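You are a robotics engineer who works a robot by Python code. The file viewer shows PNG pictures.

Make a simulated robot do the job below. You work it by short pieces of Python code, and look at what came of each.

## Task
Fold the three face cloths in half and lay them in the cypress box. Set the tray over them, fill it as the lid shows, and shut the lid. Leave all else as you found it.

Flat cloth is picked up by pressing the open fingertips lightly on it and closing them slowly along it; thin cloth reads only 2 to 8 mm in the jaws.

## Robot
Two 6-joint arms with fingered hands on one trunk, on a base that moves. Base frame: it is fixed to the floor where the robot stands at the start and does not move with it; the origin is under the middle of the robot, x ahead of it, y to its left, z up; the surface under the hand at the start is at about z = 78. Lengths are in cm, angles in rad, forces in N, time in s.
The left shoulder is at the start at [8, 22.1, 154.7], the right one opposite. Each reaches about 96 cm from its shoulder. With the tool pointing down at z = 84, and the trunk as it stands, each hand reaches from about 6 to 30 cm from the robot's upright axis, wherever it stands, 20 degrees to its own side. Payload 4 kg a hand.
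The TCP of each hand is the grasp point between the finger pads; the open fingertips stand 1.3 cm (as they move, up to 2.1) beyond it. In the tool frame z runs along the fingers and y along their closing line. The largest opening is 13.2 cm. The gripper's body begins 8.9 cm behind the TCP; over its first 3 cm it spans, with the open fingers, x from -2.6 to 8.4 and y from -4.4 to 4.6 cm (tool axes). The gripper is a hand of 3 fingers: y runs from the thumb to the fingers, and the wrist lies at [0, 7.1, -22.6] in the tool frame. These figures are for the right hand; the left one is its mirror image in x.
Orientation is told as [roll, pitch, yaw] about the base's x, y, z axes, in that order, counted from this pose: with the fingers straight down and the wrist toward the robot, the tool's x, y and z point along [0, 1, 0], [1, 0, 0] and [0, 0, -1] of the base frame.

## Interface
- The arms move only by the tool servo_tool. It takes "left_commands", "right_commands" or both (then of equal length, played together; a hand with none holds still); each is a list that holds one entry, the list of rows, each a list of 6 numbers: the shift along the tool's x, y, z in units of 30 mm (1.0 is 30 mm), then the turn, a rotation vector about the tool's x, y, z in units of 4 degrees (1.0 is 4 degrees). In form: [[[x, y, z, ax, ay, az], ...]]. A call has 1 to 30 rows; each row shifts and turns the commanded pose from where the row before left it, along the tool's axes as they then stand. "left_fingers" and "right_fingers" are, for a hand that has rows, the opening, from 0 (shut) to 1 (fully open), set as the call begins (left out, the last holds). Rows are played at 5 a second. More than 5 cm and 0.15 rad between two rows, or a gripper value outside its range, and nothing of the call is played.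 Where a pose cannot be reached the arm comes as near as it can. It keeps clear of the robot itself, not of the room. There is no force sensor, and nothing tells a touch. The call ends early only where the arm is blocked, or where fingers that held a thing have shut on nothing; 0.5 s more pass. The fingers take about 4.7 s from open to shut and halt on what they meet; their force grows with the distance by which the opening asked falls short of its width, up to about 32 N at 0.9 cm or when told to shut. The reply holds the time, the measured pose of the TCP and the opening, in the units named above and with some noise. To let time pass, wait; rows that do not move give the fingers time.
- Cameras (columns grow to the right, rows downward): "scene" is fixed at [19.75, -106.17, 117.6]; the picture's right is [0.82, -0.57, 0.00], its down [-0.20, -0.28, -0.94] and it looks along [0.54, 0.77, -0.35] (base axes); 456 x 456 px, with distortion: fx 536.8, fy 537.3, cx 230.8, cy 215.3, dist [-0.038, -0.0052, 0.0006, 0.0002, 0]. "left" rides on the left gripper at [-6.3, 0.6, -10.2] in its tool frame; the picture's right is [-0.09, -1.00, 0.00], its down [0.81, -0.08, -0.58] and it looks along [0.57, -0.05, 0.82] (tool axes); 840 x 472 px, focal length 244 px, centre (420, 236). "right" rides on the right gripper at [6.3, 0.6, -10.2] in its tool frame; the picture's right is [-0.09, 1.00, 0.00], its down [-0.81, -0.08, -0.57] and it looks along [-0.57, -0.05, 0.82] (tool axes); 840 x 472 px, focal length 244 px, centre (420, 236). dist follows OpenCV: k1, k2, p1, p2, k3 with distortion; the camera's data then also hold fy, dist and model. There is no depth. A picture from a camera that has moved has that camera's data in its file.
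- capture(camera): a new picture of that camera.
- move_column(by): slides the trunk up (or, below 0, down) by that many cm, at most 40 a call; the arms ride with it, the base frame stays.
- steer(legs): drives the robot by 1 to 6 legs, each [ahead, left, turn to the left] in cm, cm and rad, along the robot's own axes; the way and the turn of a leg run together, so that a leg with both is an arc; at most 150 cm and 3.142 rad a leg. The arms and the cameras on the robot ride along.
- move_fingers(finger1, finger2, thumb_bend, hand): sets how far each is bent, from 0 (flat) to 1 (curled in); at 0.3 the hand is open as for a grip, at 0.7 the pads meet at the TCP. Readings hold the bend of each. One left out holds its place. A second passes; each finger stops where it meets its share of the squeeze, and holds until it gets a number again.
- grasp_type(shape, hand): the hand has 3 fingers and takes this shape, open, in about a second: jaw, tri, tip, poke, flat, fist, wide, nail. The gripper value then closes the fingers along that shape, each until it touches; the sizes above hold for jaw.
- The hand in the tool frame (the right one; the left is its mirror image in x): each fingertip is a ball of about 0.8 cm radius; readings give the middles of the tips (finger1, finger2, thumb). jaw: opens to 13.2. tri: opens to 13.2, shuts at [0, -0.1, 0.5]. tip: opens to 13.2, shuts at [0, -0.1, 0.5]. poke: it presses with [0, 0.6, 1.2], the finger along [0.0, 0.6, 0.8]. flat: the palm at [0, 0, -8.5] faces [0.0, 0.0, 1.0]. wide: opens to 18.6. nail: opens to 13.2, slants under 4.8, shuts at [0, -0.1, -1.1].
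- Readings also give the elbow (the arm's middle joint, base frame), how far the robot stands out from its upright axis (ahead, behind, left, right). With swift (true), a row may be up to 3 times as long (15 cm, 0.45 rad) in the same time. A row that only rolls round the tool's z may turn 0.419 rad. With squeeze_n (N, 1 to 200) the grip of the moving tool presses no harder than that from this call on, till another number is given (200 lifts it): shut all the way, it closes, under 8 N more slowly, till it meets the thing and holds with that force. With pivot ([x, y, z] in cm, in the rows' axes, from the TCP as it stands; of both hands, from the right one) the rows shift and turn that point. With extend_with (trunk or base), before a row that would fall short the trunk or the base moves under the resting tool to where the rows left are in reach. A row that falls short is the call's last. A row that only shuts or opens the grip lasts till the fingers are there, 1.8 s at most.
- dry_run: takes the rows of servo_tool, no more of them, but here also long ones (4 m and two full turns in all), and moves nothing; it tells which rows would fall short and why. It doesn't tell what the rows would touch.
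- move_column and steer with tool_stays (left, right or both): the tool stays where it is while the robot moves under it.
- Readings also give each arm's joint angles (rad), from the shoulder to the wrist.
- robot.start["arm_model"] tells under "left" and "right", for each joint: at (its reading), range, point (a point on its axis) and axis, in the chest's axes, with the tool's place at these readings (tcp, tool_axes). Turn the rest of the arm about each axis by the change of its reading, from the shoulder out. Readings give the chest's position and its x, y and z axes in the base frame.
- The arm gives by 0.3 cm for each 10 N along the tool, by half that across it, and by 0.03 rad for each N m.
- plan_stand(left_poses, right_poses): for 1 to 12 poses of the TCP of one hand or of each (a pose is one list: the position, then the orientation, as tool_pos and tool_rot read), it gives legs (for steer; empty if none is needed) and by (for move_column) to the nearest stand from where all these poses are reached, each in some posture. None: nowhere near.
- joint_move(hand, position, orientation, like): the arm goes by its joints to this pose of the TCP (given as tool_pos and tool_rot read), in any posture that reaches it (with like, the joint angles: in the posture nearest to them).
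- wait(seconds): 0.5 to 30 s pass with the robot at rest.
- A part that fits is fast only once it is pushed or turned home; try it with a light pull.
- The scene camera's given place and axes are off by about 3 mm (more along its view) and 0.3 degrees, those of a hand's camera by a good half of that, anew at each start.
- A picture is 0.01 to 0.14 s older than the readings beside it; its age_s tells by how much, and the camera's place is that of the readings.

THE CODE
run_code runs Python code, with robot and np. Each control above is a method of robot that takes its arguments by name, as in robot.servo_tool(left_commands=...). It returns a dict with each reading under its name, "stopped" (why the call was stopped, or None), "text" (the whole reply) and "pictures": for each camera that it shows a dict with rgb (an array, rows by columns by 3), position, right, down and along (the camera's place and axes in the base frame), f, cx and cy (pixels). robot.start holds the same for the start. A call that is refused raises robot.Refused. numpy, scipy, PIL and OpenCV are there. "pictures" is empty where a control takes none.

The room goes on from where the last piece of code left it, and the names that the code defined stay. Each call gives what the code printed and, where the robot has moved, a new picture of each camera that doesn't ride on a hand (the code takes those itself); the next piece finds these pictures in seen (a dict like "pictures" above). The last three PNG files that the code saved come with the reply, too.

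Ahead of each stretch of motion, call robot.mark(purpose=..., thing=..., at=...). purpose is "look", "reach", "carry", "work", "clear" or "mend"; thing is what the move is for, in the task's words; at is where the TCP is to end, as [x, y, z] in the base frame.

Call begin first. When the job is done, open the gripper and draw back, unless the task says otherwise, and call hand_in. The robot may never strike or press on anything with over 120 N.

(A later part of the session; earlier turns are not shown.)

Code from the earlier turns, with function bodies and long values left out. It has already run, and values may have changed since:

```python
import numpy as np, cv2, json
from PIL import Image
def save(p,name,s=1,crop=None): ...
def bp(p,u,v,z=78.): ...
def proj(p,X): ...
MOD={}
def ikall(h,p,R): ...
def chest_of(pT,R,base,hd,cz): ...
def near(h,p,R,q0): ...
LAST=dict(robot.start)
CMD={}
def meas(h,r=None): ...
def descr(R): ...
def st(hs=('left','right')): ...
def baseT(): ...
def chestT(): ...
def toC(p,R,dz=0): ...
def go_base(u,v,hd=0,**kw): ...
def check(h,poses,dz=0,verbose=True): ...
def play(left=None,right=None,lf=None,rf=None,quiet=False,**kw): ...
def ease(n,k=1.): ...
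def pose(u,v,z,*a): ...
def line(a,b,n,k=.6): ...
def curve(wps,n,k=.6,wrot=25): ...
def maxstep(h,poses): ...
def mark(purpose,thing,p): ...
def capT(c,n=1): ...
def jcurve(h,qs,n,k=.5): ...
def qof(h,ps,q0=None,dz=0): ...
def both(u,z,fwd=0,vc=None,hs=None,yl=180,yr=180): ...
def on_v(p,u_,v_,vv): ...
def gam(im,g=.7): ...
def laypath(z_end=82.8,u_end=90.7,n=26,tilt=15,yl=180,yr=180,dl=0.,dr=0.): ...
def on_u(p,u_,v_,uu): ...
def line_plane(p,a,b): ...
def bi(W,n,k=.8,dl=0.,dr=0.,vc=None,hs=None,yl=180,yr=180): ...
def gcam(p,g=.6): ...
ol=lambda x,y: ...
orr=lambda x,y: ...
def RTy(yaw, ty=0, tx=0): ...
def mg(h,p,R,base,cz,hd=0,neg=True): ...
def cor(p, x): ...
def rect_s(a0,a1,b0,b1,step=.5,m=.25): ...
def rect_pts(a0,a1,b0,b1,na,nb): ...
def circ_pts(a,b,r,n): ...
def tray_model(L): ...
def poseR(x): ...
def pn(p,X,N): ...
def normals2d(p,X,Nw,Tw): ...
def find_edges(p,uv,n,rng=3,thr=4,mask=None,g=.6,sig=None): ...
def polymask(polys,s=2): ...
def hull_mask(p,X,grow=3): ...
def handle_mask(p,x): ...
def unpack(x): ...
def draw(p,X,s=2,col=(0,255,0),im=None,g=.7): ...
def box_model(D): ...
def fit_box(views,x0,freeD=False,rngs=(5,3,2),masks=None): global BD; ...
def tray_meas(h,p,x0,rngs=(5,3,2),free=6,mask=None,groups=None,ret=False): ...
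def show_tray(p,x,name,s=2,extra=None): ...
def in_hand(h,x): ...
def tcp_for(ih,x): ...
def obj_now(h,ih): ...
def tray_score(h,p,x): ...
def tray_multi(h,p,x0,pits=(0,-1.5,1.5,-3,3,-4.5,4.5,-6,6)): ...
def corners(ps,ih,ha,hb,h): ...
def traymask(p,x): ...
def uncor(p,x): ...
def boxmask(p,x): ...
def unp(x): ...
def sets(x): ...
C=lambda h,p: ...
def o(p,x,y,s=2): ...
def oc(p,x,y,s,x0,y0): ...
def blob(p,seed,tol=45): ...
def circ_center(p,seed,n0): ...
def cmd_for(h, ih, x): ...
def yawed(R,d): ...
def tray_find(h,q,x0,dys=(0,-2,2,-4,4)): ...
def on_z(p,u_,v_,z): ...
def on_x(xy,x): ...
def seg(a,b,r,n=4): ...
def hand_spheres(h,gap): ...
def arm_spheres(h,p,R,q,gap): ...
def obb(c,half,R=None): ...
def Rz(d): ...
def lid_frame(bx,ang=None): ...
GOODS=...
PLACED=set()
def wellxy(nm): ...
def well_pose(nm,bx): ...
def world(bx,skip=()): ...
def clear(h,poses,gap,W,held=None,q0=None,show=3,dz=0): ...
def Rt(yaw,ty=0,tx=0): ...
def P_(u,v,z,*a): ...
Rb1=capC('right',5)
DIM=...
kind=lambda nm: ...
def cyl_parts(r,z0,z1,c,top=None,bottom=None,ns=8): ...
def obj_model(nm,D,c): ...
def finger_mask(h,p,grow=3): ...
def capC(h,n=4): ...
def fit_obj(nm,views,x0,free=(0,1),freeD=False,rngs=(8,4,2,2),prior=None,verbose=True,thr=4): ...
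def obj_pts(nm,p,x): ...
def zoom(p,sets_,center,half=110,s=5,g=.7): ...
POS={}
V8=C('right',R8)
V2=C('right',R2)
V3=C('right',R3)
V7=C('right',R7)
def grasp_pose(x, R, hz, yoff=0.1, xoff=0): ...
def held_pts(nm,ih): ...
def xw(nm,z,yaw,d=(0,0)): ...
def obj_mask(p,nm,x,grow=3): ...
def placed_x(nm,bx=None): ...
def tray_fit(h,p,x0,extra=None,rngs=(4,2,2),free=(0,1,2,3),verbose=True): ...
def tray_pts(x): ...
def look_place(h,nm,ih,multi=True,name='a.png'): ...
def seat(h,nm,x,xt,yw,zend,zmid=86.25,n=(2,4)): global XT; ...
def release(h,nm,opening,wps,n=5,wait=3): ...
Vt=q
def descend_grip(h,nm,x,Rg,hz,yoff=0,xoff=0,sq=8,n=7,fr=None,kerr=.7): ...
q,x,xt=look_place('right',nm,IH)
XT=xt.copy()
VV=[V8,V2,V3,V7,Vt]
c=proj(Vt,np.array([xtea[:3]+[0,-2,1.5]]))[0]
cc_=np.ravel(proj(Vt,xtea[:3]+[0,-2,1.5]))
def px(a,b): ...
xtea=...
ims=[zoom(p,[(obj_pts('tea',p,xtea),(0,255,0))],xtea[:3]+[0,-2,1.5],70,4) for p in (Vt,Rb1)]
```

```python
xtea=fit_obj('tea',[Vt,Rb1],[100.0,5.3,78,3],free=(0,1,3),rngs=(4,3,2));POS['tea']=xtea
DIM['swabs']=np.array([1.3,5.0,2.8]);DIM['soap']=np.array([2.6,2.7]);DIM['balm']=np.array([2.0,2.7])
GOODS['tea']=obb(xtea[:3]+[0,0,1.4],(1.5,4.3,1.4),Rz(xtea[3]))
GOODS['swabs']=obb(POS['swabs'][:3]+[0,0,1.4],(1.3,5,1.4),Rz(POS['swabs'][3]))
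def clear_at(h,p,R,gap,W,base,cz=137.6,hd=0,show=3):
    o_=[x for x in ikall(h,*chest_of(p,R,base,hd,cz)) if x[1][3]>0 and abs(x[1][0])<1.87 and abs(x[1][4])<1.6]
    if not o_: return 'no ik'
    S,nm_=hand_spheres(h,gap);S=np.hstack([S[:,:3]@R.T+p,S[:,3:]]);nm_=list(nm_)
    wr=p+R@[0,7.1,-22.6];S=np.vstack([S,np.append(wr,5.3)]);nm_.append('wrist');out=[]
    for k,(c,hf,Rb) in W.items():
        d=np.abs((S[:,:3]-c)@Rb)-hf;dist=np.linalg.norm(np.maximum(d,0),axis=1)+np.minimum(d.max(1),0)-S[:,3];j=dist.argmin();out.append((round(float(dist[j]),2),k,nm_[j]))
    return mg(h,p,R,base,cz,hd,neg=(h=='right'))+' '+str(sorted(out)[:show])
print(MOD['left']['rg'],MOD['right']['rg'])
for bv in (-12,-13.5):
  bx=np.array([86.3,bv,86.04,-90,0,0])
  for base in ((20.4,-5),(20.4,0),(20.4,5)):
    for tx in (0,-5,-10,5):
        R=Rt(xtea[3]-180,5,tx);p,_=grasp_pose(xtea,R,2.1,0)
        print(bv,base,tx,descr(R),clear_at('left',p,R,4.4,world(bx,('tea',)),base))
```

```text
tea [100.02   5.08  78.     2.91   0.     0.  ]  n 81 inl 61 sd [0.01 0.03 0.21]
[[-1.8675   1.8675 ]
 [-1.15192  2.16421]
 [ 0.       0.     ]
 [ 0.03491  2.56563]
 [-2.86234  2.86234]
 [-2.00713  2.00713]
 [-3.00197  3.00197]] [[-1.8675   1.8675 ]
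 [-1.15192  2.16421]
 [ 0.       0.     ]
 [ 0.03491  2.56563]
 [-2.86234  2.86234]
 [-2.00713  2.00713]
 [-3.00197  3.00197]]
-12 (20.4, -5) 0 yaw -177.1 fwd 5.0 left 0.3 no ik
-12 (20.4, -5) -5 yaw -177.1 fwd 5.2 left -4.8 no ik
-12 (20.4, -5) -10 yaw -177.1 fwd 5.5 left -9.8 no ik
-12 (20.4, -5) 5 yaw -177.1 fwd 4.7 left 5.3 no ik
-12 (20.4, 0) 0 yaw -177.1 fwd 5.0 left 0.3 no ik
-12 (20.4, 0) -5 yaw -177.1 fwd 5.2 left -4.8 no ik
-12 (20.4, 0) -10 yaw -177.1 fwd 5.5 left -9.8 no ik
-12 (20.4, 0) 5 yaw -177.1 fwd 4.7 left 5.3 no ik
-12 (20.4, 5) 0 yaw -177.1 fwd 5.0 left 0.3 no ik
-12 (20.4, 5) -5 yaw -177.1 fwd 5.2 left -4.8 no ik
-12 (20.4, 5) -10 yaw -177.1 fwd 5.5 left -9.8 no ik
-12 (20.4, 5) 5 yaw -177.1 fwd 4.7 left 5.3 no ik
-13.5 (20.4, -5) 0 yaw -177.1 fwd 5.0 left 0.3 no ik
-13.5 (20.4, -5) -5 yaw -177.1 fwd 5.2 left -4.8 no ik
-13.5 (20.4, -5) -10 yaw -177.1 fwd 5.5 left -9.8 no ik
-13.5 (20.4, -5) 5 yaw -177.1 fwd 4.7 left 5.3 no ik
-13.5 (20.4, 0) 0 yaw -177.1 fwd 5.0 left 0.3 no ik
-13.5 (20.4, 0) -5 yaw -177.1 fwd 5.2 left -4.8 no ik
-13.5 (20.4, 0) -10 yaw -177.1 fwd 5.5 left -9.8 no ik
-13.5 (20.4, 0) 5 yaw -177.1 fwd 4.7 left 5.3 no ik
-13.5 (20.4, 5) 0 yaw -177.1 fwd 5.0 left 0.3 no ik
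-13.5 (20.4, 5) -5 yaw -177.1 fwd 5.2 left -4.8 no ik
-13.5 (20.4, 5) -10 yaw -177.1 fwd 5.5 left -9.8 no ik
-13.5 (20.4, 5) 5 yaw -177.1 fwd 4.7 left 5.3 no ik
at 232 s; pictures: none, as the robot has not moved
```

```python
print(LAST['trunk travel left (down, up)'],LAST['stands out'],chestT()[0])
bx=np.array([86.3,-13.,86.04,-90,0,0])
for cz in (137.6,132,127):
  for base in ((20.4,-12),(20.4,-6),(20.4,0)):
    for ty,tx in ((5,0),(8,0),(10,0),(8,-8),(8,8)):
        R=Rt(xtea[3]-180,ty,tx);p,_=grasp_pose(xtea,R,2.1,0)
        print(cz,base,descr(R),clear_at('left',p,R,4.4,world(bx,('tea',)),base,cz))
```

```text
[-62.9, 21.1] [75.0, 29.0, 37.0, 31.0] [ 20.6016392    9.54449906 137.62      ]
137.6 (20.4, -12) yaw -177.1 fwd 5.0 left 0.3  0.16/6 [(-1.36, 'lidl', 'flange'), (-0.98, 'lidpanel', 'palm'), (-0.11, 'rimb', 'f2')]
137.6 (20.4, -12) yaw -177.1 fwd 8.0 left 0.4  0.15/6 [(-1.4, 'lidl', 'flange'), (-0.83, 'lidpanel', 'palm'), (-0.12, 'rimb', 'f2')]
137.6 (20.4, -12) yaw -177.1 fwd 10.0 left 0.5  0.16/6 [(-1.39, 'lidl', 'flange'), (-0.65, 'lidpanel', 'palm'), (-0.13, 'riml', 'f2')]
137.6 (20.4, -12) yaw -177.1 fwd 8.4 left -7.7 -0.07/6 [(-1.05, 'lidl', 'sidebox'), (0.35, 'rimb', 'f2'), (0.35, 'riml', 'f2')]
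137.6 (20.4, -12) yaw -177.1 fwd 7.6 left 8.5  0.33/3 [(-3.64, 'lidl', 'flange'), (-2.31, 'lidpanel', 'palm'), (-1.12, 'lidback', 'f2')]
137.6 (20.4, -6) yaw -177.1 fwd 5.0 left 0.3 no ik
137.6 (20.4, -6) yaw -177.1 fwd 8.0 left 0.4  0.28/3 [(-1.4, 'lidl', 'flange'), (-0.83, 'lidpanel', 'palm'), (-0.12, 'rimb', 'f2')]
137.6 (20.4, -6) yaw -177.1 fwd 10.0 left 0.5  0.40/6 [(-1.39, 'lidl', 'flange'), (-0.65, 'lidpanel', 'palm'), (-0.13, 'riml', 'f2')]
137.6 (20.4, -6) yaw -177.1 fwd 8.4 left -7.7  0.14/6 [(-1.05, 'lidl', 'sidebox'), (0.35, 'rimb', 'f2'), (0.35, 'riml', 'f2')]
137.6 (20.4, -6) yaw -177.1 fwd 7.6 left 8.5 no ik
137.6 (20.4, 0) yaw -177.1 fwd 5.0 left 0.3 no ik
137.6 (20.4, 0) yaw -177.1 fwd 8.0 left 0.4 no ik
137.6 (20.4, 0) yaw -177.1 fwd 10.0 left 0.5 no ik
137.6 (20.4, 0) yaw -177.1 fwd 8.4 left -7.7 no ik
137.6 (20.4, 0) yaw -177.1 fwd 7.6 left 8.5 no ik
132 (20.4, -12) yaw -177.1 fwd 5.0 left 0.3  0.06/6 [(-1.36, 'lidl', 'flange'), (-0.98, 'lidpanel', 'palm'), (-0.11, 'rimb', 'f2')]
132 (20.4, -12) yaw -177.1 fwd 8.0 left 0.4  0.07/6 [(-1.4, 'lidl', 'flange'), (-0.83, 'lidpanel', 'palm'), (-0.12, 'rimb', 'f2')]
132 (20.4, -12) yaw -177.1 fwd 10.0 left 0.5  0.08/6 [(-1.39, 'lidl', 'flange'), (-0.65, 'lidpanel', 'palm'), (-0.13, 'riml', 'f2')]
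132 (20.4, -12) yaw -177.1 fwd 8.4 left -7.7 -0.04/6 [(-1.05, 'lidl', 'sidebox'), (0.35, 'rimb', 'f2'), (0.35, 'riml', 'f2')]
132 (20.4, -12) yaw -177.1 fwd 7.6 left 8.5  0.18/6 [(-3.64, 'lidl', 'flange'), (-2.31, 'lidpanel', 'palm'), (-1.12, 'lidback', 'f2')]
132 (20.4, -6) yaw -177.1 fwd 5.0 left 0.3  0.21/6 [(-1.36, 'lidl', 'flange'), (-0.98, 'lidpanel', 'palm'), (-0.11, 'rimb', 'f2')]
132 (20.4, -6) yaw -177.1 fwd 8.0 left 0.4  0.22/6 [(-1.4, 'lidl', 'flange'), (-0.83, 'lidpanel', 'palm'), (-0.12, 'rimb', 'f2')]
132 (20.4, -6) yaw -177.1 fwd 10.0 left 0.5  0.24/6 [(-1.39, 'lidl', 'flange'), (-0.65, 'lidpanel', 'palm'), (-0.13, 'riml', 'f2')]
132 (20.4, -6) yaw -177.1 fwd 8.4 left -7.7  0.11/6 [(-1.05, 'lidl', 'sidebox'), (0.35, 'rimb', 'f2'), (0.35, 'riml', 'f2')]
132 (20.4, -6) yaw -177.1 fwd 7.6 left 8.5  0.34/6 [(-3.64, 'lidl', 'flange'), (-2.31, 'lidpanel', 'palm'), (-1.12, 'lidback', 'f2')]
132 (20.4, 0) yaw -177.1 fwd 5.0 left 0.3  0.39/6 [(-1.36, 'lidl', 'flange'), (-0.98, 'lidpanel', 'palm'), (-0.11, 'rimb', 'f2')]
132 (20.4, 0) yaw -177.1 fwd 8.0 left 0.4  0.40/6 [(-1.4, 'lidl', 'flange'), (-0.83, 'lidpanel', 'palm'), (-0.12, 'rimb', 'f2')]
132 (20.4, 0) yaw -177.1 fwd 10.0 left 0.5  0.41/6 [(-1.39, 'lidl', 'flange'), (-0.65, 'lidpanel', 'palm'), (-0.13, 'riml', 'f2')]
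132 (20.4, 0) yaw -177.1 fwd 8.4 left -7.7  0.27/6 [(-1.05, 'lidl', 'sidebox'), (0.35, 'rimb', 'f2'), (0.35, 'riml', 'f2')]
132 (20.4, 0) yaw -177.1 fwd 7.6 left 8.5  0.37/3 [(-3.64, 'lidl', 'flange'), (-2.31, 'lidpanel', 'palm'), (-1.12, 'lidback', 'f2')]
127 (20.4, -12) yaw -177.1 fwd 5.0 left 0.3  0.03/6 [(-1.36, 'lidl', 'flange'), (-0.98, 'lidpanel', 'palm'), (-0.11, 'rimb', 'f2')]
127 (20.4, -12) yaw -177.1 fwd 8.0 left 0.4  0.04/6 [(-1.4, 'lidl', 'flange'), (-0.83, 'lidpanel', 'palm'), (-0.12, 'rimb', 'f2')]
127 (20.4, -12) yaw -177.1 fwd 10.0 left 0.5  0.05/6 [(-1.39, 'lidl', 'flange'), (-0.65, 'lidpanel', 'palm'), (-0.13, 'riml', 'f2')]
127 (20.4, -12) yaw -177.1 fwd 8.4 left -7.7 -0.03/6 [(-1.05, 'lidl', 'sidebox'), (0.35, 'rimb', 'f2'), (0.35, 'riml', 'f2')]
127 (20.4, -12) yaw -177.1 fwd 7.6 left 8.5  0.11/6 [(-3.64, 'lidl', 'flange'), (-2.31, 'lidpanel', 'palm'), (-1.12, 'lidback', 'f2')]
127 (20.4, -6) yaw -177.1 fwd 5.0 left 0.3  0.16/6 [(-1.36, 'lidl', 'flange'), (-0.98, 'lidpanel', 'palm'), (-0.11, 'rimb', 'f2')]
127 (20.4, -6) yaw -177.1 fwd 8.0 left 0.4  0.17/6 [(-1.4, 'lidl', 'flange'), (-0.83, 'lidpanel', 'palm'), (-0.12, 'rimb', 'f2')]
127 (20.4, -6) yaw -177.1 fwd 10.0 left 0.5  0.18/6 [(-1.39, 'lidl', 'flange'), (-0.65, 'lidpanel', 'palm'), (-0.13, 'riml', 'f2')]
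127 (20.4, -6) yaw -177.1 fwd 8.4 left -7.7  0.10/6 [(-1.05, 'lidl', 'sidebox'), (0.35, 'rimb', 'f2'), (0.35, 'riml', 'f2')]
127 (20.4, -6) yaw -177.1 fwd 7.6 left 8.5  0.24/6 [(-3.64, 'lidl', 'flange'), (-2.31, 'lidpanel', 'palm'), (-1.12, 'lidback', 'f2')]
127 (20.4, 0) yaw -177.1 fwd 5.0 left 0.3  0.29/6 [(-1.36, 'lidl', 'flange'), (-0.98, 'lidpanel', 'palm'), (-0.11, 'rimb', 'f2')]
127 (20.4, 0) yaw -177.1 fwd 8.0 left 0.4  0.30/6 [(-1.4, 'lidl', 'flange'), (-0.83, 'lidpanel', 'palm'), (-0.12, 'rimb', 'f2')]
127 (20.4, 0) yaw -177.1 fwd 10.0 left 0.5  0.32/6 [(-1.39, 'lidl', 'flange'), (-0.65, 'lidpanel', 'palm'), (-0.13, 'riml', 'f2')]
127 (20.4, 0) yaw -177.1 fwd 8.4 left -7.7  0.23/6 [(-1.05, 'lidl', 'sidebox'), (0.35, 'rimb', 'f2'), (0.35, 'riml', 'f2')]
127 (20.4, 0) yaw -177.1 fwd 7.6 left 8.5  0.38/6 [(-3.64, 'lidl', 'flange'), (-2.31, 'lidpanel', 'palm'), (-1.12, 'lidback', 'f2')]
at 232 s; pictures: none, as the robot has not moved
```

```python
bx=np.array([86.7,-13.9,86.04,-90,0,0])
for cz,base in ((132,(20.4,-1)),(133.5,(20.4,-3)),(130,(20.4,2))):
    print('==',cz,base)
    for ty,tx,xo in ((6,-8,1.2),(6,-8,1.6),(6,-12,1.2),(6,-4,1.6)):
        R=Rt(xtea[3]-180,ty,tx);xg=xtea.copy();xg[1]+=xo;p,_=grasp_pose(xg,R,2.1,0)
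        print('tea',xo,descr(R),clear_at('left',p,R,4.4,world(bx,('tea',)),base,cz))
    R=Rt(-180,6,-8);xg=placed_x('tea',bx)+[0,1.4,.3,0,0,0];p,_=grasp_pose(xg,R,2.1,0);print(' place',clear_at('left',p,R,3.7,world(bx,('tea',)),base,cz))
    P0=set(PLACED);PLACED.add('tea')
    for k,y0,y1,ty,tx,g in (('cap',75.3,90,0,8,4.2),('cap',75.3,90,-4,8,4.2),('cap',165.3,180,5,5,3.6),('swabs',127.8,90,0,6,10),('soap',130,175,0,0,4.7),('balm',125,175,0,0,3.5)):
        R=Rt(y0,ty,tx);p,_=grasp_pose(POS[k],R,2.1,0);print(k,y0,ty,tx,clear_at('right',p,R,g+1.4,world(bx,(k,)),base,cz))
        R=Rt(y1,ty,tx);p,_=grasp_pose(placed_x(k,bx)+[0,0,.4,0,0,0],R,2.1,0);print(' place',clear_at('right',p,R,g+.7,world(bx,(k,)),base,cz,show=4))
    PLACED.clear();PLACED.update(P0)
```

```text
== 132 (20.4, -1)
tea 1.2 yaw -177.1 fwd 6.4 left -7.7  0.20/6 [(0.77, 'table', 'f1tip'), (0.98, 'wall', 'th'), (1.07, 'lidl', 'sidebox')]
tea 1.6 yaw -177.1 fwd 6.4 left -7.7  0.19/6 [(0.77, 'table', 'f1tip'), (0.98, 'wall', 'th'), (1.47, 'lidl', 'sidebox')]
tea 1.2 yaw -177.1 fwd 6.6 left -11.8  0.14/6 [(0.69, 'table', 'f1tip'), (0.99, 'wall', 'th'), (1.97, 'lidl', 'sidebox')]
tea 1.6 yaw -177.1 fwd 6.2 left -3.7  0.25/6 [(0.59, 'lidl', 'sidebox'), (0.85, 'table', 'f1tip'), (0.96, 'wall', 'th')]
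 place  0.66/6 [(-0.24, 'rimf', 'f1tip'), (-0.09, 'tray', 'f1tip'), (2.88, 'salt', 'th')]
cap 75.3 0 8 no ik
 place  0.29/5 [(-0.71, 'salt', 'f1tip'), (-0.19, 'rimr', 'thtip'), (0.28, 'tray', 'f1tip'), (1.53, 'rimb', 'f2tip')]
cap 75.3 -4 8 no ik
 place  0.28/5 [(-0.56, 'salt', 'f1tip'), (-0.4, 'rimr', 'thtip'), (0.16, 'tray', 'thtip'), (1.61, 'rimb', 'f2tip')]
cap 165.3 5 5 -0.09/6 [(0.86, 'table', 'f1tip'), (2.48, 'lidr', 'sidebox'), (3.47, 'rimr', 'f2')]
 place -0.19/6 [(0.09, 'tray', 'f1tip'), (0.1, 'rimb', 'thtip'), (0.21, 'lidback', 'thtip'), (1.59, 'rimr', 'f1tip')]
swabs 127.8 0 6  0.59/6 [(1.12, 'table', 'f1tip'), (2.41, 'soap', 'f1'), (5.46, 'cap', 'f2tip')]
 place  0.16/5 [(-0.09, 'rimr', 'thtip'), (0.32, 'tray', 'f1tip'), (0.37, 'handle', 'f1'), (1.22, 'salt', 'f2tip')]
soap 130 0 0  0.52/6 [(1.19, 'table', 'thtip'), (2.4, 'swabs', 'th'), (3.32, 'rimf', 'f2')]
 place  0.32/6 [(0.28, 'shampoo', 'th'), (0.39, 'tray', 'thtip'), (0.73, 'rimf', 'f1tip'), (1.04, 'rinse', 'th')]
balm 125 0 0  0.47/6 [(1.19, 'table', 'thtip'), (2.25, 'soap', 'f2'), (6.35, 'swabs', 'f2tip')]
 place  0.21/6 [(0.39, 'tray', 'thtip'), (0.57, 'lotion', 'th'), (1.11, 'rimf', 'f1tip'), (1.81, 'rinse', 'th')]
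== 133.5 (20.4, -3)
tea 1.2 yaw -177.1 fwd 6.4 left -7.7  0.16/6 [(0.77, 'table', 'f1tip'), (0.98, 'wall', 'th'), (1.07, 'lidl', 'sidebox')]
tea 1.6 yaw -177.1 fwd 6.4 left -7.7  0.15/6 [(0.77, 'table', 'f1tip'), (0.98, 'wall', 'th'), (1.47, 'lidl', 'sidebox')]
tea 1.2 yaw -177.1 fwd 6.6 left -11.8  0.09/6 [(0.69, 'table', 'f1tip'), (0.99, 'wall', 'th'), (1.97, 'lidl', 'sidebox')]
tea 1.6 yaw -177.1 fwd 6.2 left -3.7  0.21/6 [(0.59, 'lidl', 'sidebox'), (0.85, 'table', 'f1tip'), (0.96, 'wall', 'th')]
 place  0.64/6 [(-0.24, 'rimf', 'f1tip'), (-0.09, 'tray', 'f1tip'), (2.88, 'salt', 'th')]
cap 75.3 0 8 no ik
 place  0.30/5 [(-0.71, 'salt', 'f1tip'), (-0.19, 'rimr', 'thtip'), (0.28, 'tray', 'f1tip'), (1.53, 'rimb', 'f2tip')]
cap 75.3 -4 8 no ik
 place  0.30/5 [(-0.56, 'salt', 'f1tip'), (-0.4, 'rimr', 'thtip'), (0.16, 'tray', 'thtip'), (1.61, 'rimb', 'f2tip')]
cap 165.3 5 5 -0.04/6 [(0.86, 'table', 'f1tip'), (2.48, 'lidr', 'sidebox'), (3.47, 'rimr', 'f2')]
 place -0.15/6 [(0.09, 'tray', 'f1tip'), (0.1, 'rimb', 'thtip'), (0.21, 'lidback', 'thtip'), (1.59, 'rimr', 'f1tip')]
swabs 127.8 0 6  0.63/6 [(1.12, 'table', 'f1tip'), (2.41, 'soap', 'f1'), (5.46, 'cap', 'f2tip')]
 place  0.17/5 [(-0.09, 'rimr', 'thtip'), (0.32, 'tray', 'f1tip'), (0.37, 'handle', 'f1'), (1.22, 'salt', 'f2tip')]
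soap 130 0 0  0.58/6 [(1.19, 'table', 'thtip'), (2.4, 'swabs', 'th'), (3.32, 'rimf', 'f2')]
 place  0.37/6 [(0.28, 'shampoo', 'th'), (0.39, 'tray', 'thtip'), (0.73, 'rimf', 'f1tip'), (1.04, 'rinse', 'th')]
balm 125 0 0  0.52/6 [(1.19, 'table', 'thtip'), (2.25, 'soap', 'f2'), (6.35, 'swabs', 'f2tip')]
 place  0.26/6 [(0.39, 'tray', 'thtip'), (0.57, 'lotion', 'th'), (1.11, 'rimf', 'f1tip'), (1.81, 'rinse', 'th')]
== 130 (20.4, 2)
tea 1.2 yaw -177.1 fwd 6.4 left -7.7  0.26/6 [(0.77, 'table', 'f1tip'), (0.98, 'wall', 'th'), (1.07, 'lidl', 'sidebox')]
tea 1.6 yaw -177.1 fwd 6.4 left -7.7  0.25/6 [(0.77, 'table', 'f1tip'), (0.98, 'wall', 'th'), (1.47, 'lidl', 'sidebox')]
tea 1.2 yaw -177.1 fwd 6.6 left -11.8  0.21/6 [(0.69, 'table', 'f1tip'), (0.99, 'wall', 'th'), (1.97, 'lidl', 'sidebox')]
tea 1.6 yaw -177.1 fwd 6.2 left -3.7  0.30/6 [(0.59, 'lidl', 'sidebox'), (0.85, 'table', 'f1tip'), (0.96, 'wall', 'th')]
 place  0.69/6 [(-0.24, 'rimf', 'f1tip'), (-0.09, 'tray', 'f1tip'), (2.88, 'salt', 'th')]
cap 75.3 0 8 no ik
 place  0.28/5 [(-0.71, 'salt', 'f1tip'), (-0.19, 'rimr', 'thtip'), (0.28, 'tray', 'f1tip'), (1.53, 'rimb', 'f2tip')]
cap 75.3 -4 8 no ik
 place  0.27/5 [(-0.56, 'salt', 'f1tip'), (-0.4, 'rimr', 'thtip'), (0.16, 'tray', 'thtip'), (1.61, 'rimb', 'f2tip')]
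cap 165.3 5 5 -0.15/6 [(0.86, 'table', 'f1tip'), (2.48, 'lidr', 'sidebox'), (3.47, 'rimr', 'f2')]
 place -0.23/6 [(0.09, 'tray', 'f1tip'), (0.1, 'rimb', 'thtip'), (0.21, 'lidback', 'thtip'), (1.59, 'rimr', 'f1tip')]
swabs 127.8 0 6  0.52/6 [(1.12, 'table', 'f1tip'), (2.41, 'soap', 'f1'), (5.46, 'cap', 'f2tip')]
 place  0.15/5 [(-0.09, 'rimr', 'thtip'), (0.32, 'tray', 'f1tip'), (0.37, 'handle', 'f1'), (1.22, 'salt', 'f2tip')]
soap 130 0 0  0.45/6 [(1.19, 'table', 'thtip'), (2.4, 'swabs', 'th'), (3.32, 'rimf', 'f2')]
 place  0.25/6 [(0.28, 'shampoo', 'th'), (0.39, 'tray', 'thtip'), (0.73, 'rimf', 'f1tip'), (1.04, 'rinse', 'th')]
balm 125 0 0  0.40/6 [(1.19, 'table', 'thtip'), (2.25, 'soap', 'f2'), (6.35, 'swabs', 'f2tip')]
 place  0.15/6 [(0.39, 'tray', 'thtip'), (0.57, 'lotion', 'th'), (1.11, 'rimf', 'f1tip'), (1.81, 'rinse', 'th')]
at 232 s; pictures: none, as the robot has not moved
```

```python
p,R=CMD['right']
up=[(p+[-.05,0,1.6],R),(p+[-.7,0.2,4.2],Rt(176,6,5))]
Rh=Rt(XT[3]+180,0,10);ph=np.array([XT[0]+.1,XT[1],88.35]);print(descr(Rh))
wps=[up[-1],(np.array([85.8,11.5,93.6]),Rt(140,3,8)),(ph+[-.3,0,4.2],Rt(95,0,10)),(ph+[-.15,0,2.4],Rh),(ph,Rh)]
ps=curve(wps,20)
print(maxstep('right',ps));check('right',ps);clear('right',ps,4.2,world(XT),show=6);clear('right',ps,3.0,world(XT),show=6)
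for bv,yw_ in ((0,86),(-13.9,82)):
    print(mg('right',np.array([86.8,bv,88.35]),Rt(yw_,0,10),(20.42,9.6),137.6))
```

```text
yaw 89.2 fwd 10.0 left -0.1
(np.float64(4.46), np.float64(0.11))
right n 20 min margin 0.09 max step 0.14 end q [-0.56  0.73  0.    0.89 -0.69 -1.86 -1.05]
right margin 0.09 [(0.85, 'tray', 'f1tip', 19), (1.12, 'lotion', 'f2tip', 19), (1.58, 'handle', 'f2tip', 18), (1.75, 'salt', 'thtip', 19), (2.18, 'rinse', 'f2', 19), (4.2, 'lidfront', 'palm', 0)]
right margin 0.09 [(0.85, 'tray', 'f1tip', 19), (0.98, 'handle', 'f2tip', 18), (1.14, 'lotion', 'f2tip', 19), (1.75, 'salt', 'thtip', 19), (2.59, 'rinse', 'f2', 19), (4.2, 'lidfront', 'palm', 0)]
 0.17/5
 0.24/5
at 232 s; pictures: none, as the robot has not moved
```

```python
Rh=Rt(XT[3]+180,-3,11);print(descr(Rh))
wps=[up[-1],(np.array([85.8,11.5,93.4]),Rt(140,2,8)),(ph+[-.3,-.1,3.9],Rt(97,-3,11)),(ph+[-.15,0,2.2],Rh),(ph,Rh)]
ps=curve(wps,18)
print(maxstep('right',ps));check('right',ps);clear('right',ps,3.0,world(XT),show=4)
release('right','bath salt',0.32,up,5)
mark('reach','tray handle, to slide the box back',ph)
play(right=ps,rf=0.22)
q=capC('right');save(q,'a.png',1.5)
xt=tray_fit('right',q,XT)
xs=fit_obj('salt',[q],placed_x('salt',xt),free=(0,1,2,3,4,5),prior=[.3,.3,.5,3,4,4],rngs=(5,3,2))
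```

```text
yaw 89.2 fwd 11.1 left 2.8
(np.float64(4.47), np.float64(0.116))
right n 18 min margin 0.11 max step 0.14 end q [-0.55  0.7   0.    0.97 -0.66 -1.85 -1.06]
right margin 0.11 [(0.87, 'tray', 'thtip', 17), (0.99, 'handle', 'f2tip', 17), (1.14, 'lotion', 'f2tip', 17), (1.74, 'salt', 'thtip', 17)]
t 234.9 stopped None
right [88.3   9.25 92.09] yaw 176.3 fwd 6.3 left 4.6 err [ 0.04 -0.1  -0.02] [-0.  -0.   0.3] gap 4.27 q [-0.384, 0.482, 0.0, 1.426, -0.283, -1.147, -2.649]
t 239.0 stopped None
right [84.74 13.78 88.33] yaw 89.6 fwd 11.0 left 2.7 err [-0.01 -0.07 -0.02] [-0.2  0.   0.4] gap 2.9 q [-0.555, 0.688, 0.0, 0.991, -0.663, -1.855, -1.066]
tray [ 84.52  13.86  86.02 -90.87] n 158 inl 136
salt [89.02  8.85 84.8  -2.69 -1.69 -0.03]  n 38 inl 31 sd [0.26 0.05 0.17 0.42 0.43 0.87]
at 239 s; pictures: scene, a.png
```

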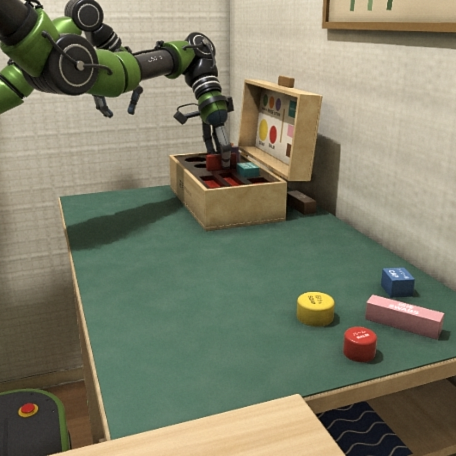

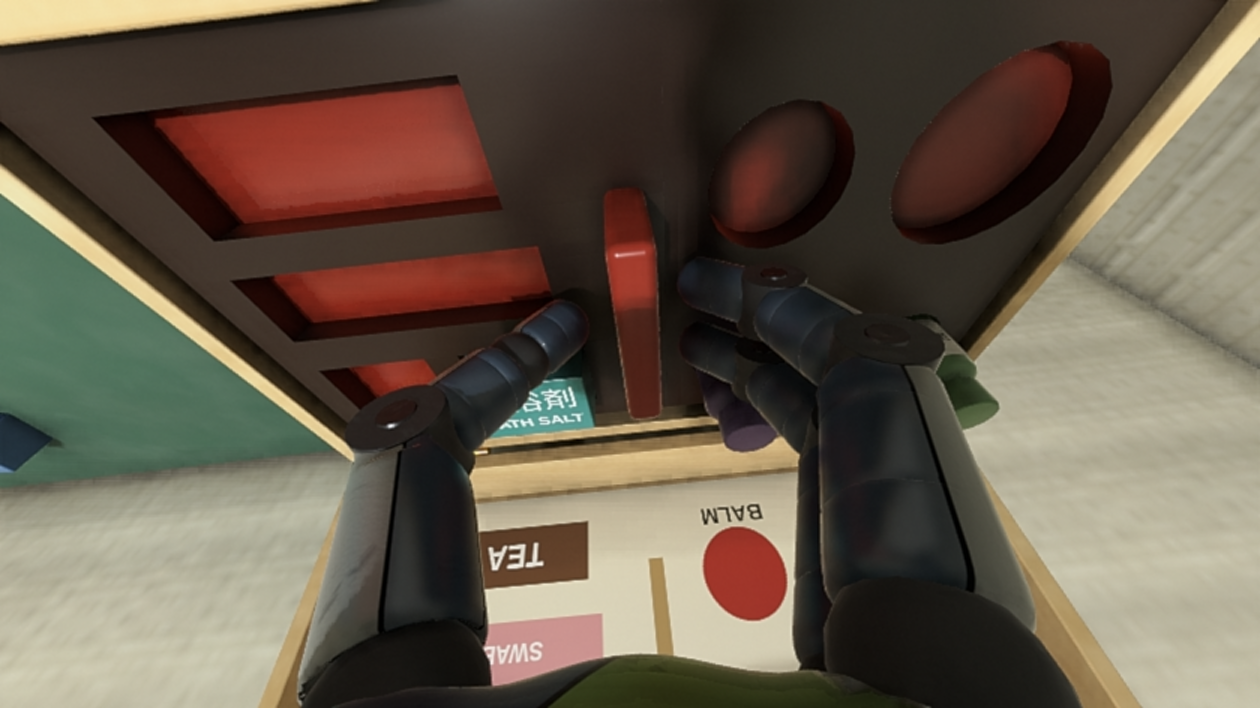

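```python
XT=xt.copy()
p,R=CMD['right']
mark('carry','cypress box, back to its place',[86.8,-13.9,88.35])
play(right=[(p,R)]*4,rf=0,squeeze_n=200)
ps=line((p,R),(p+np.array([1.1,-15,0]),yawed(R,-3.5)),14)
check('right',ps)
play(right=ps)
q=capC('right');save(q,'a.png',1.5)
xt=tray_find('right',q,XT+[1.1,-14.8,0,0,0,0])
```

```text
t 241.7 stopped None
right [84.74 13.78 88.3 ] yaw 89.7 fwd 11.0 left 2.7 err [-0.01 -0.07 -0.05] [-0.2  0.   0.5] gap 1.06 q [-0.555, 0.686, 0.0, 0.993, -0.661, -1.855, -1.068]
right n 14 min margin 0.15 max step 0.03 end q [-0.31  0.53  0.    1.26 -0.69 -1.83 -1.28]
t 245.1 stopped None
right [85.86 -1.03 88.34] yaw 86.4 fwd 11.1 left 2.3 err [ 0.01  0.12 -0.01] [-0.   0.1  0.7] gap 0.98 q [-0.318, 0.525, 0.0, 1.271, -0.688, -1.836, -1.286]
tray [ 85.62  -0.94  86.18 -87.59  -0.81   0.09] score 168
at 245 s; pictures: scene, a.png
```

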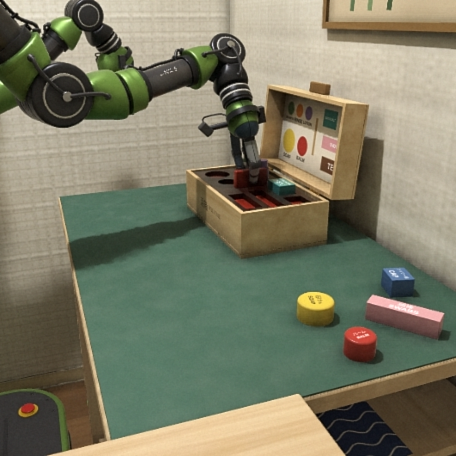

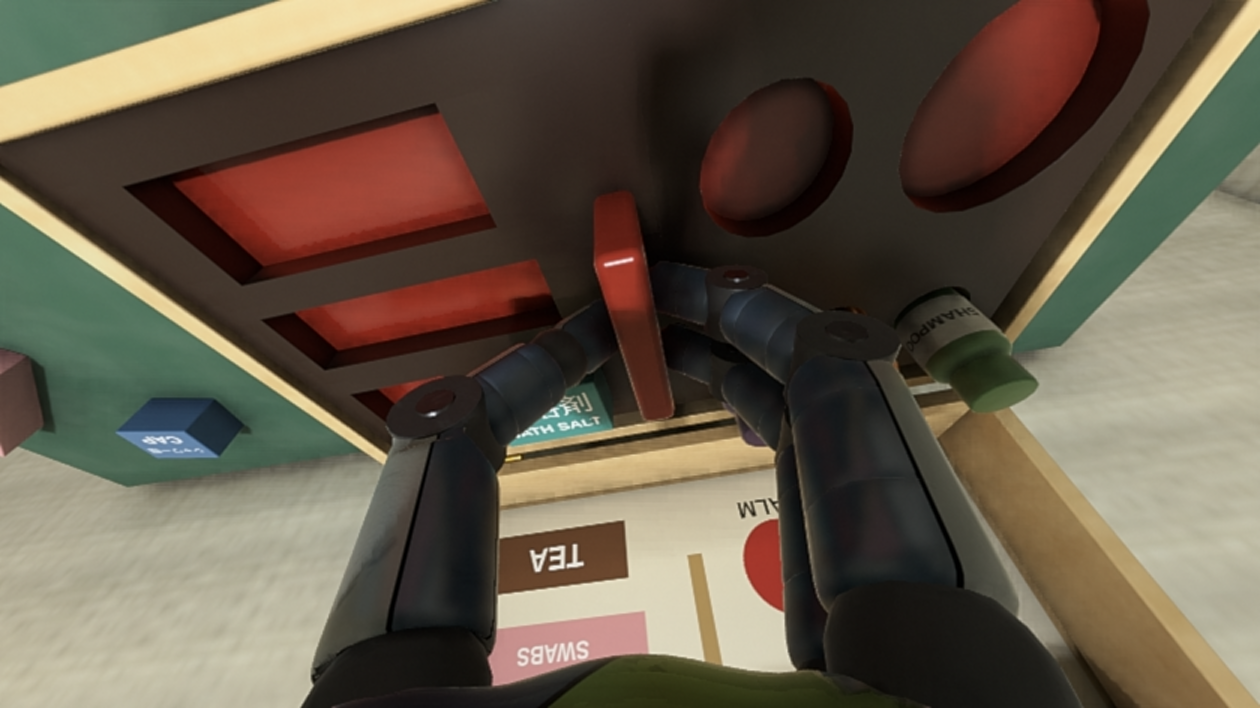

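```python
p,R=CMD['right']
ps=line((p,R),(p+np.array([1.0,-12.9,-0.05]),yawed(R,-7.5)),13)
check('right',ps)
play(right=ps)
q=capC('right');save(q,'a.png',1.5)
xt=tray_find('right',q,xt+[1.0,-12.9,0,-2,0,0])
```

```text
right n 13 min margin 0.18 max step 0.02 end q [-0.09  0.51  0.    1.29 -0.69 -1.78 -1.36]
t 248.5 stopped None
right [ 86.96 -13.83  88.34] yaw 79.3 fwd 11.2 left 1.2 err [0.12 0.22 0.04] [0.4 0.2 1.1] gap 0.96 q [-0.091, 0.503, 0.0, 1.307, -0.679, -1.784, -1.375]
tray [ 86.75 -13.7   86.19 -93.25  -1.05   0.05] score 176
at 248 s; pictures: scene, a.png
```

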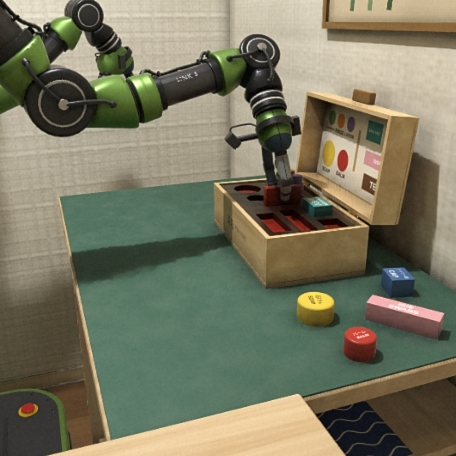

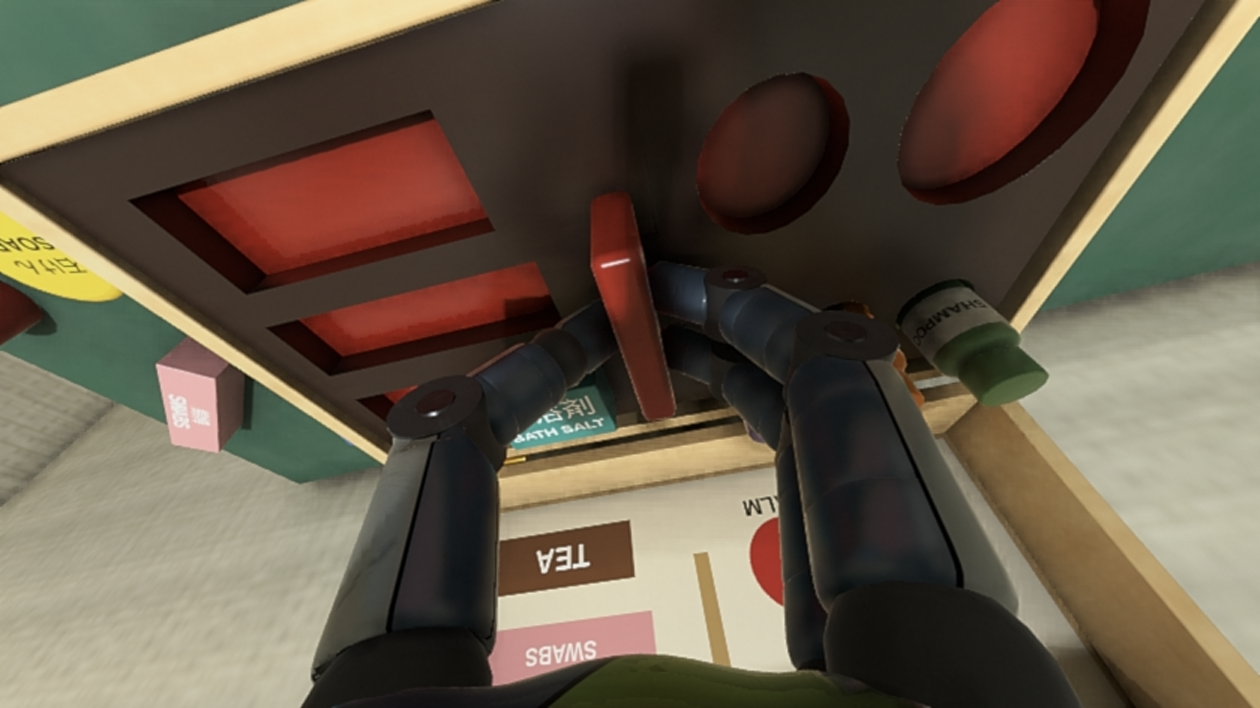

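```python
XT=xt.copy();XT[2]=86.04;XT[4:]=0;bx=XT
def mv(h,p,R,base,cz,hd=0):
    s=mg(h,p,R,base,cz,hd,neg=(h=='right'))
    return -9 if '---' in s else float(s.split('/')[0])
for ty,tx,xo in ((6,-4,1.2),(6,-2,1.6),(8,-4,1.2),(8,0,1.8),(8,-8,1.0)):
    R=Rt(xtea[3]-180,ty,tx);xg=xtea.copy();xg[1]+=xo;p,_=grasp_pose(xg,R,2.1,0)
    print('tea',xo,descr(R),clear_at('left',p,R,4.4,world(bx,('tea',)),(20.4,-6),135))
T=[]
R=Rt(xtea[3]-180,7,-4);xg=xtea.copy();xg[1]+=1.3;p=grasp_pose(xg,R,2.1,0)[0];T+=[('tea','left',p,R),('teaUp','left',p+[-1,1,6],R)]
R=Rt(bx[3]-90,7,-4);T.append(('teaP','left',grasp_pose(placed_x('tea',bx),R,2.1,0)[0],R))
for k,y0,y1,ty,tx in (('cap',165.3,bx[3]+270,5,6),('swabs',127.8,bx[3]+180,0,8),('soap',140,172,0,0),('balm',140,172,0,0)):
    R=Rt(y0,ty,tx);T.append((k,'right',grasp_pose(POS[k],R,2.1,0)[0],R))
    R=Rt(y1,ty,tx);T.append((k+'P','right',grasp_pose(placed_x(k,bx),R,2.6,0)[0],R))
print([t[0] for t in T])
for cz in (137.6,134):
    for bv in (0,-4,-8,-12,-16,-20):
        print(cz,bv,[mv(h,p,R,(20.4,bv),cz) for _,h,p,R in T])
```

```text
tea 1.2 yaw -177.1 fwd 6.2 left -3.7  0.16/6 [(0.64, 'lidl', 'sidebox'), (0.85, 'table', 'f1tip'), (0.96, 'wall', 'th')]
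tea 1.6 yaw -177.1 fwd 6.1 left -1.7  0.18/6 [(0.6, 'lidl', 'sidebox'), (0.89, 'table', 'f1tip'), (0.95, 'wall', 'th')]
tea 1.2 yaw -177.1 fwd 8.2 left -3.6  0.17/6 [(0.59, 'lidl', 'sidebox'), (0.75, 'table', 'f1tip'), (1.16, 'wall', 'th')]
tea 1.8 yaw -177.1 fwd 8.0 left 0.4  0.23/6 [(0.33, 'lidl', 'sidebox'), (0.83, 'table', 'f1tip'), (1.14, 'wall', 'th')]
tea 1.0 yaw -177.1 fwd 8.4 left -7.7  0.09/6 [(0.67, 'table', 'f1tip'), (1.17, 'wall', 'th'), (1.27, 'lidl', 'sidebox')]
['tea', 'teaUp', 'teaP', 'cap', 'capP', 'swabs', 'swabsP', 'soap', 'soapP', 'balm', 'balmP']
137.6 0 [-9, 0.25, 0.73, -0.15, -0.16, 0.64, 0.25, 0.37, 0.41, 0.19, 0.29]
137.6 -4 [0.24, 0.15, 0.64, -0.04, -0.08, 0.7, 0.21, 0.45, 0.49, 0.26, 0.37]
137.6 -8 [0.13, 0.05, 0.56, 0.07, 0.01, 0.77, 0.18, 0.54, 0.57, 0.34, 0.45]
137.6 -12 [-0.01, -0.04, 0.48, 0.18, 0.1, 0.84, 0.16, 0.62, 0.64, 0.42, 0.52]
137.6 -16 [-0.14, -0.14, 0.4, 0.28, 0.18, 0.91, 0.15, 0.7, 0.73, 0.5, 0.6]
137.6 -20 [0.0, -0.05, 0.31, 0.39, 0.27, 0.93, 0.14, 0.76, 0.75, 0.58, 0.68]
134 0 [0.33, 0.22, 0.67, -0.13, -0.15, 0.59, 0.18, 0.33, 0.38, 0.16, 0.27]
134 -4 [0.2, 0.13, 0.59, -0.03, -0.07, 0.65, 0.14, 0.41, 0.45, 0.23, 0.34]
134 -8 [0.09, 0.04, 0.51, 0.06, 0.01, 0.72, 0.11, 0.49, 0.52, 0.31, 0.41]
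134 -12 [-0.02, -0.04, 0.44, 0.16, 0.09, 0.78, 0.09, 0.57, 0.6, 0.38, 0.48]
134 -16 [-0.12, -0.13, 0.36, 0.25, 0.17, 0.85, 0.07, 0.65, 0.67, 0.46, 0.55]
134 -20 [-0.05, -0.07, 0.29, 0.35, 0.25, 0.84, 0.06, 0.67, 0.76, 0.54, 0.63]
at 248 s; pictures: none, as the robot has not moved
```

```python
p,R=CMD['right'];pm,Rm_=meas('right')
Rr=yawed(R,6)
up=[(p+[0,0.1,2.5],yawed(R,3)),(p+[-1,-1.5,5.5],Rt(92,-2,10)),(np.array([82,-22,96.]),Rt(115,0,5)),(np.array([79.5,-31,95.]),Rt(132,0,0))]
ps=curve([(p,R)]+up,16)
print(maxstep('right',ps));check('right',ps);clear('right',ps,3.4,world(XT),show=4)
mark('clear','tray handle',up[-1][0])
play(right=[(p,R)]*4+ps,rf=0.28)
q=capC('right');save(q,'a.png',1.5);Vu=q
mark('reach','tea',[100,6.4,80.6])
go_base(20.4,-3.5)
st()
```

```text
(np.float64(1.81), np.float64(0.087))
right n 16 min margin 0.20 max step 0.11 end q [ 0.28  0.36  0.    1.73 -0.35 -1.47 -2.66]
right margin 0.20 [(0.72, 'handle', 'f2tip', 0), (0.82, 'lotion', 'f2tip', 0), (1.76, 'tray', 'thtip', 0), (2.21, 'salt', 'thtip', 0)]
t 254.7 stopped None
right [ 79.69 -31.06  94.96] yaw 132.1 fwd -0.1 left -0.1 err [ 0.19 -0.06 -0.04] [-0.1  0.1  0.1] gap 3.79 q [0.278, 0.36, 0.0, 1.735, -0.353, -1.48, -2.662]
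base [20.38 -3.85 -0.11] None
t 256.9 stopped None
left [66.13 24.29 96.96] yaw -162.8 fwd 0.2 left -0.2 err [0. 0. 0.] [0. 0. 0.] gap 4.61 q [0.129, -0.03, 0.0, 2.316, -0.112, -1.59, -3.007]
right [ 79.42 -44.53  94.99] yaw 131.8 fwd -0.2 left -0.2 err [0. 0. 0.] [0. 0. 0.] gap 3.79 q [0.278, 0.36, 0.0, 1.735, -0.353, -1.48, -2.662]
at 257 s; pictures: scene, a.png
```

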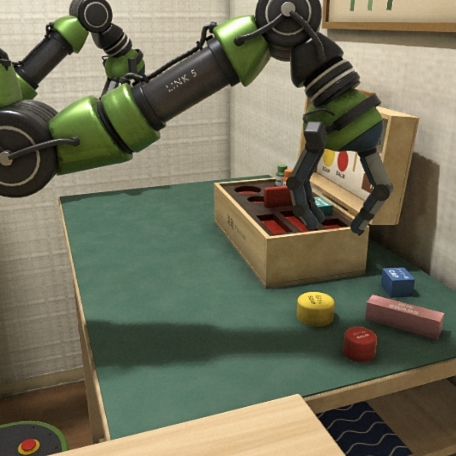

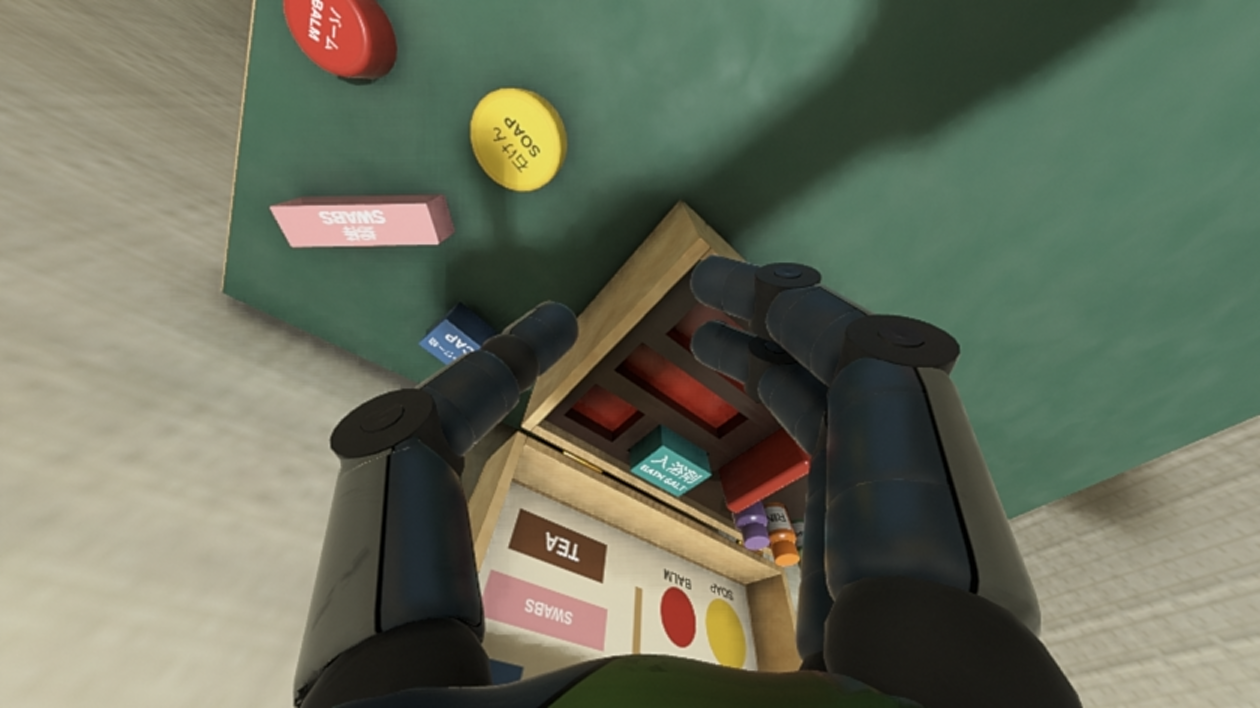

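```python
xt=tray_fit('right',Vu,XT);print(XT)
nm='tea';h='left'
Rg=Rt(xtea[3]-180,7,-6);xg=xtea.copy();xg[1]+=1.3;pg,_=grasp_pose(xg,Rg,2.1,0);print(pg,descr(Rg))
p,R=CMD['left']
wps=[(p,R),(np.array([80,18,94.5]),Rt(-160,4,-2)),(np.array([93,11.5,89.5]),Rt(-169,7,-5)),(pg+[-.7,1.0,4.6],Rg)]
ps=curve(wps,17)
print(maxstep('left',ps));qs=check('left',ps);print(qs[:,6].round(2));ok=clear('left',ps,4.6,world(XT),show=5)
clear('left',line(ps[-1],(pg,Rg),5),4.4,world(XT,('tea',)),q0=ok,show=5)
```

```text
tray [ 86.93 -13.68  86.01 -93.33] n 84 inl 83
[ 86.74756113 -13.69538215  86.04       -93.25168172   0.           0.        ]
[99.96804626  6.41651098 80.51458573] yaw -177.1 fwd 7.3 left -5.7
(np.float64(3.04), np.float64(0.038))
left n 17 min margin 0.02 max step 0.12 end q [-0.15  0.74  0.    0.77 -0.11 -0.68 -2.85]
[-2.98 -2.96 -2.93 -2.89 -2.85 -2.81 -2.77 -2.76 -2.76 -2.76 -2.76 -2.76 -2.78 -2.8  -2.82 -2.84 -2.85]
left margin 0.02 [(1.74, 'wall', 'th', 16), (2.12, 'lidl', 'sidebox', 16), (3.17, 'tea', 'f1tip', 16), (3.67, 'riml', 'f2', 16), (3.67, 'tray', 'f2', 16)]
out of reach 4 [100.    6.4  80.5]
at 257 s; pictures: none, as the robot has not moved
```

```python
XT[:4]=[86.85,-13.68,86.04,-93.3]
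print(chestT()[0],baseT())
for ty,tx,xo in ((7,-6,1.3),(8,-6,1.3),(9,-6,1.3),(10,-6,1.3),(9,-4,1.6),(11,-6,1.3)):
    R=Rt(xtea[3]-180,ty,tx);xg=xtea.copy();xg[1]+=xo;p,_=grasp_pose(xg,R,2.1,0)
    q1=near('left',*toC(p,R),ok)
    print(ty,tx,xo,mg('left',p,R,baseT()[:2],137.62,baseT()[2],False),None if q1 is None else q1.round(2))
```

```text
[ 20.51727314  -3.67634367 137.62      ] (np.float64(20.377956304238598), np.float64(-3.8492332824268334), np.float64(-0.11256468901914334))
7 -6 1.3  0.24/6 None
8 -6 1.3  0.24/6 [-0.16  0.89  0.    0.33 -0.22 -0.39 -2.73]
9 -6 1.3  0.24/6 [-0.16  0.85  0.    0.41 -0.22 -0.41 -2.73]
10 -6 1.3  0.25/6 [-0.16  0.82  0.    0.47 -0.22 -0.41 -2.73]
9 -4 1.6  0.29/6 [-0.17  0.86  0.    0.39 -0.3  -0.41 -2.68]
11 -6 1.3  0.25/6 [-0.17  0.79  0.    0.51 -0.23 -0.41 -2.73]
at 257 s; pictures: none, as the robot has not moved
```

```python
Rg=Rt(xtea[3]-180,9.5,-6);xg=xtea.copy();xg[1]+=1.3;pg,_=grasp_pose(xg,Rg,2.1,0)
wps=[CMD['left'],(np.array([80,18,94.5]),Rt(-160,5,-2)),(np.array([93,11.5,89.5]),Rt(-169,9,-5)),(pg+[-.7,1.0,4.6],Rg)]
ps=curve(wps,17)
ok=clear('left',ps,4.6,world(XT),show=4);clear('left',line(ps[-1],(pg,Rg),5),4.4,world(XT,('tea',)),q0=ok,show=5)
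mark('reach','tea',pg)
play(left=ps,lf=0.34)
q=capC('left');Vl=q;save(q,'a.png',1.5)
x,D=fit_obj(nm,[q,Vt,Rb1],POS[nm],free=(0,1,3),freeD=True,rngs=(6,3,2,2))
x=fit_obj(nm,[q],POS[nm],free=(0,1,3),rngs=(8,4,2,2))
Image.fromarray(zoom(q,[(obj_pts(nm,q,x),(0,255,0))],x[:3]+[0,0,2],130,4)).save('b.png')
```

```text
left margin 0.02 [(1.99, 'wall', 'th', 16), (2.14, 'lidl', 'sidebox', 16), (3.04, 'tea', 'f1tip', 16), (3.65, 'riml', 'f2', 16)]
left margin 0.17 [(0.63, 'table', 'f1tip', 4), (1.08, 'lidl', 'sidebox', 4), (1.32, 'wall', 'th', 4), (2.7, 'riml', 'f2', 4), (2.7, 'tray', 'f2', 4)]
t 261.5 stopped None
left [99.3   7.4  85.04] yaw -177.0 fwd 9.6 left -5.6 err [ 0.05 -0.01 -0.07] [-0.   0.2  0.1] gap 4.61 q [-0.145, 0.679, 0.0, 0.869, -0.117, -0.686, -2.852]
tea [100.05   4.78  78.     2.88   0.     0.  ] [1.51 4.62 2.8 ] n 182 inl 137 sd [0.01 0.01 0.1  0.01 0.01 0.01]
tea [100.07   4.48  78.     3.06   0.     0.  ]  n 80 inl 50 sd [0.01 0.02 0.13]
at 261 s; pictures: scene, a.png, b.png
```

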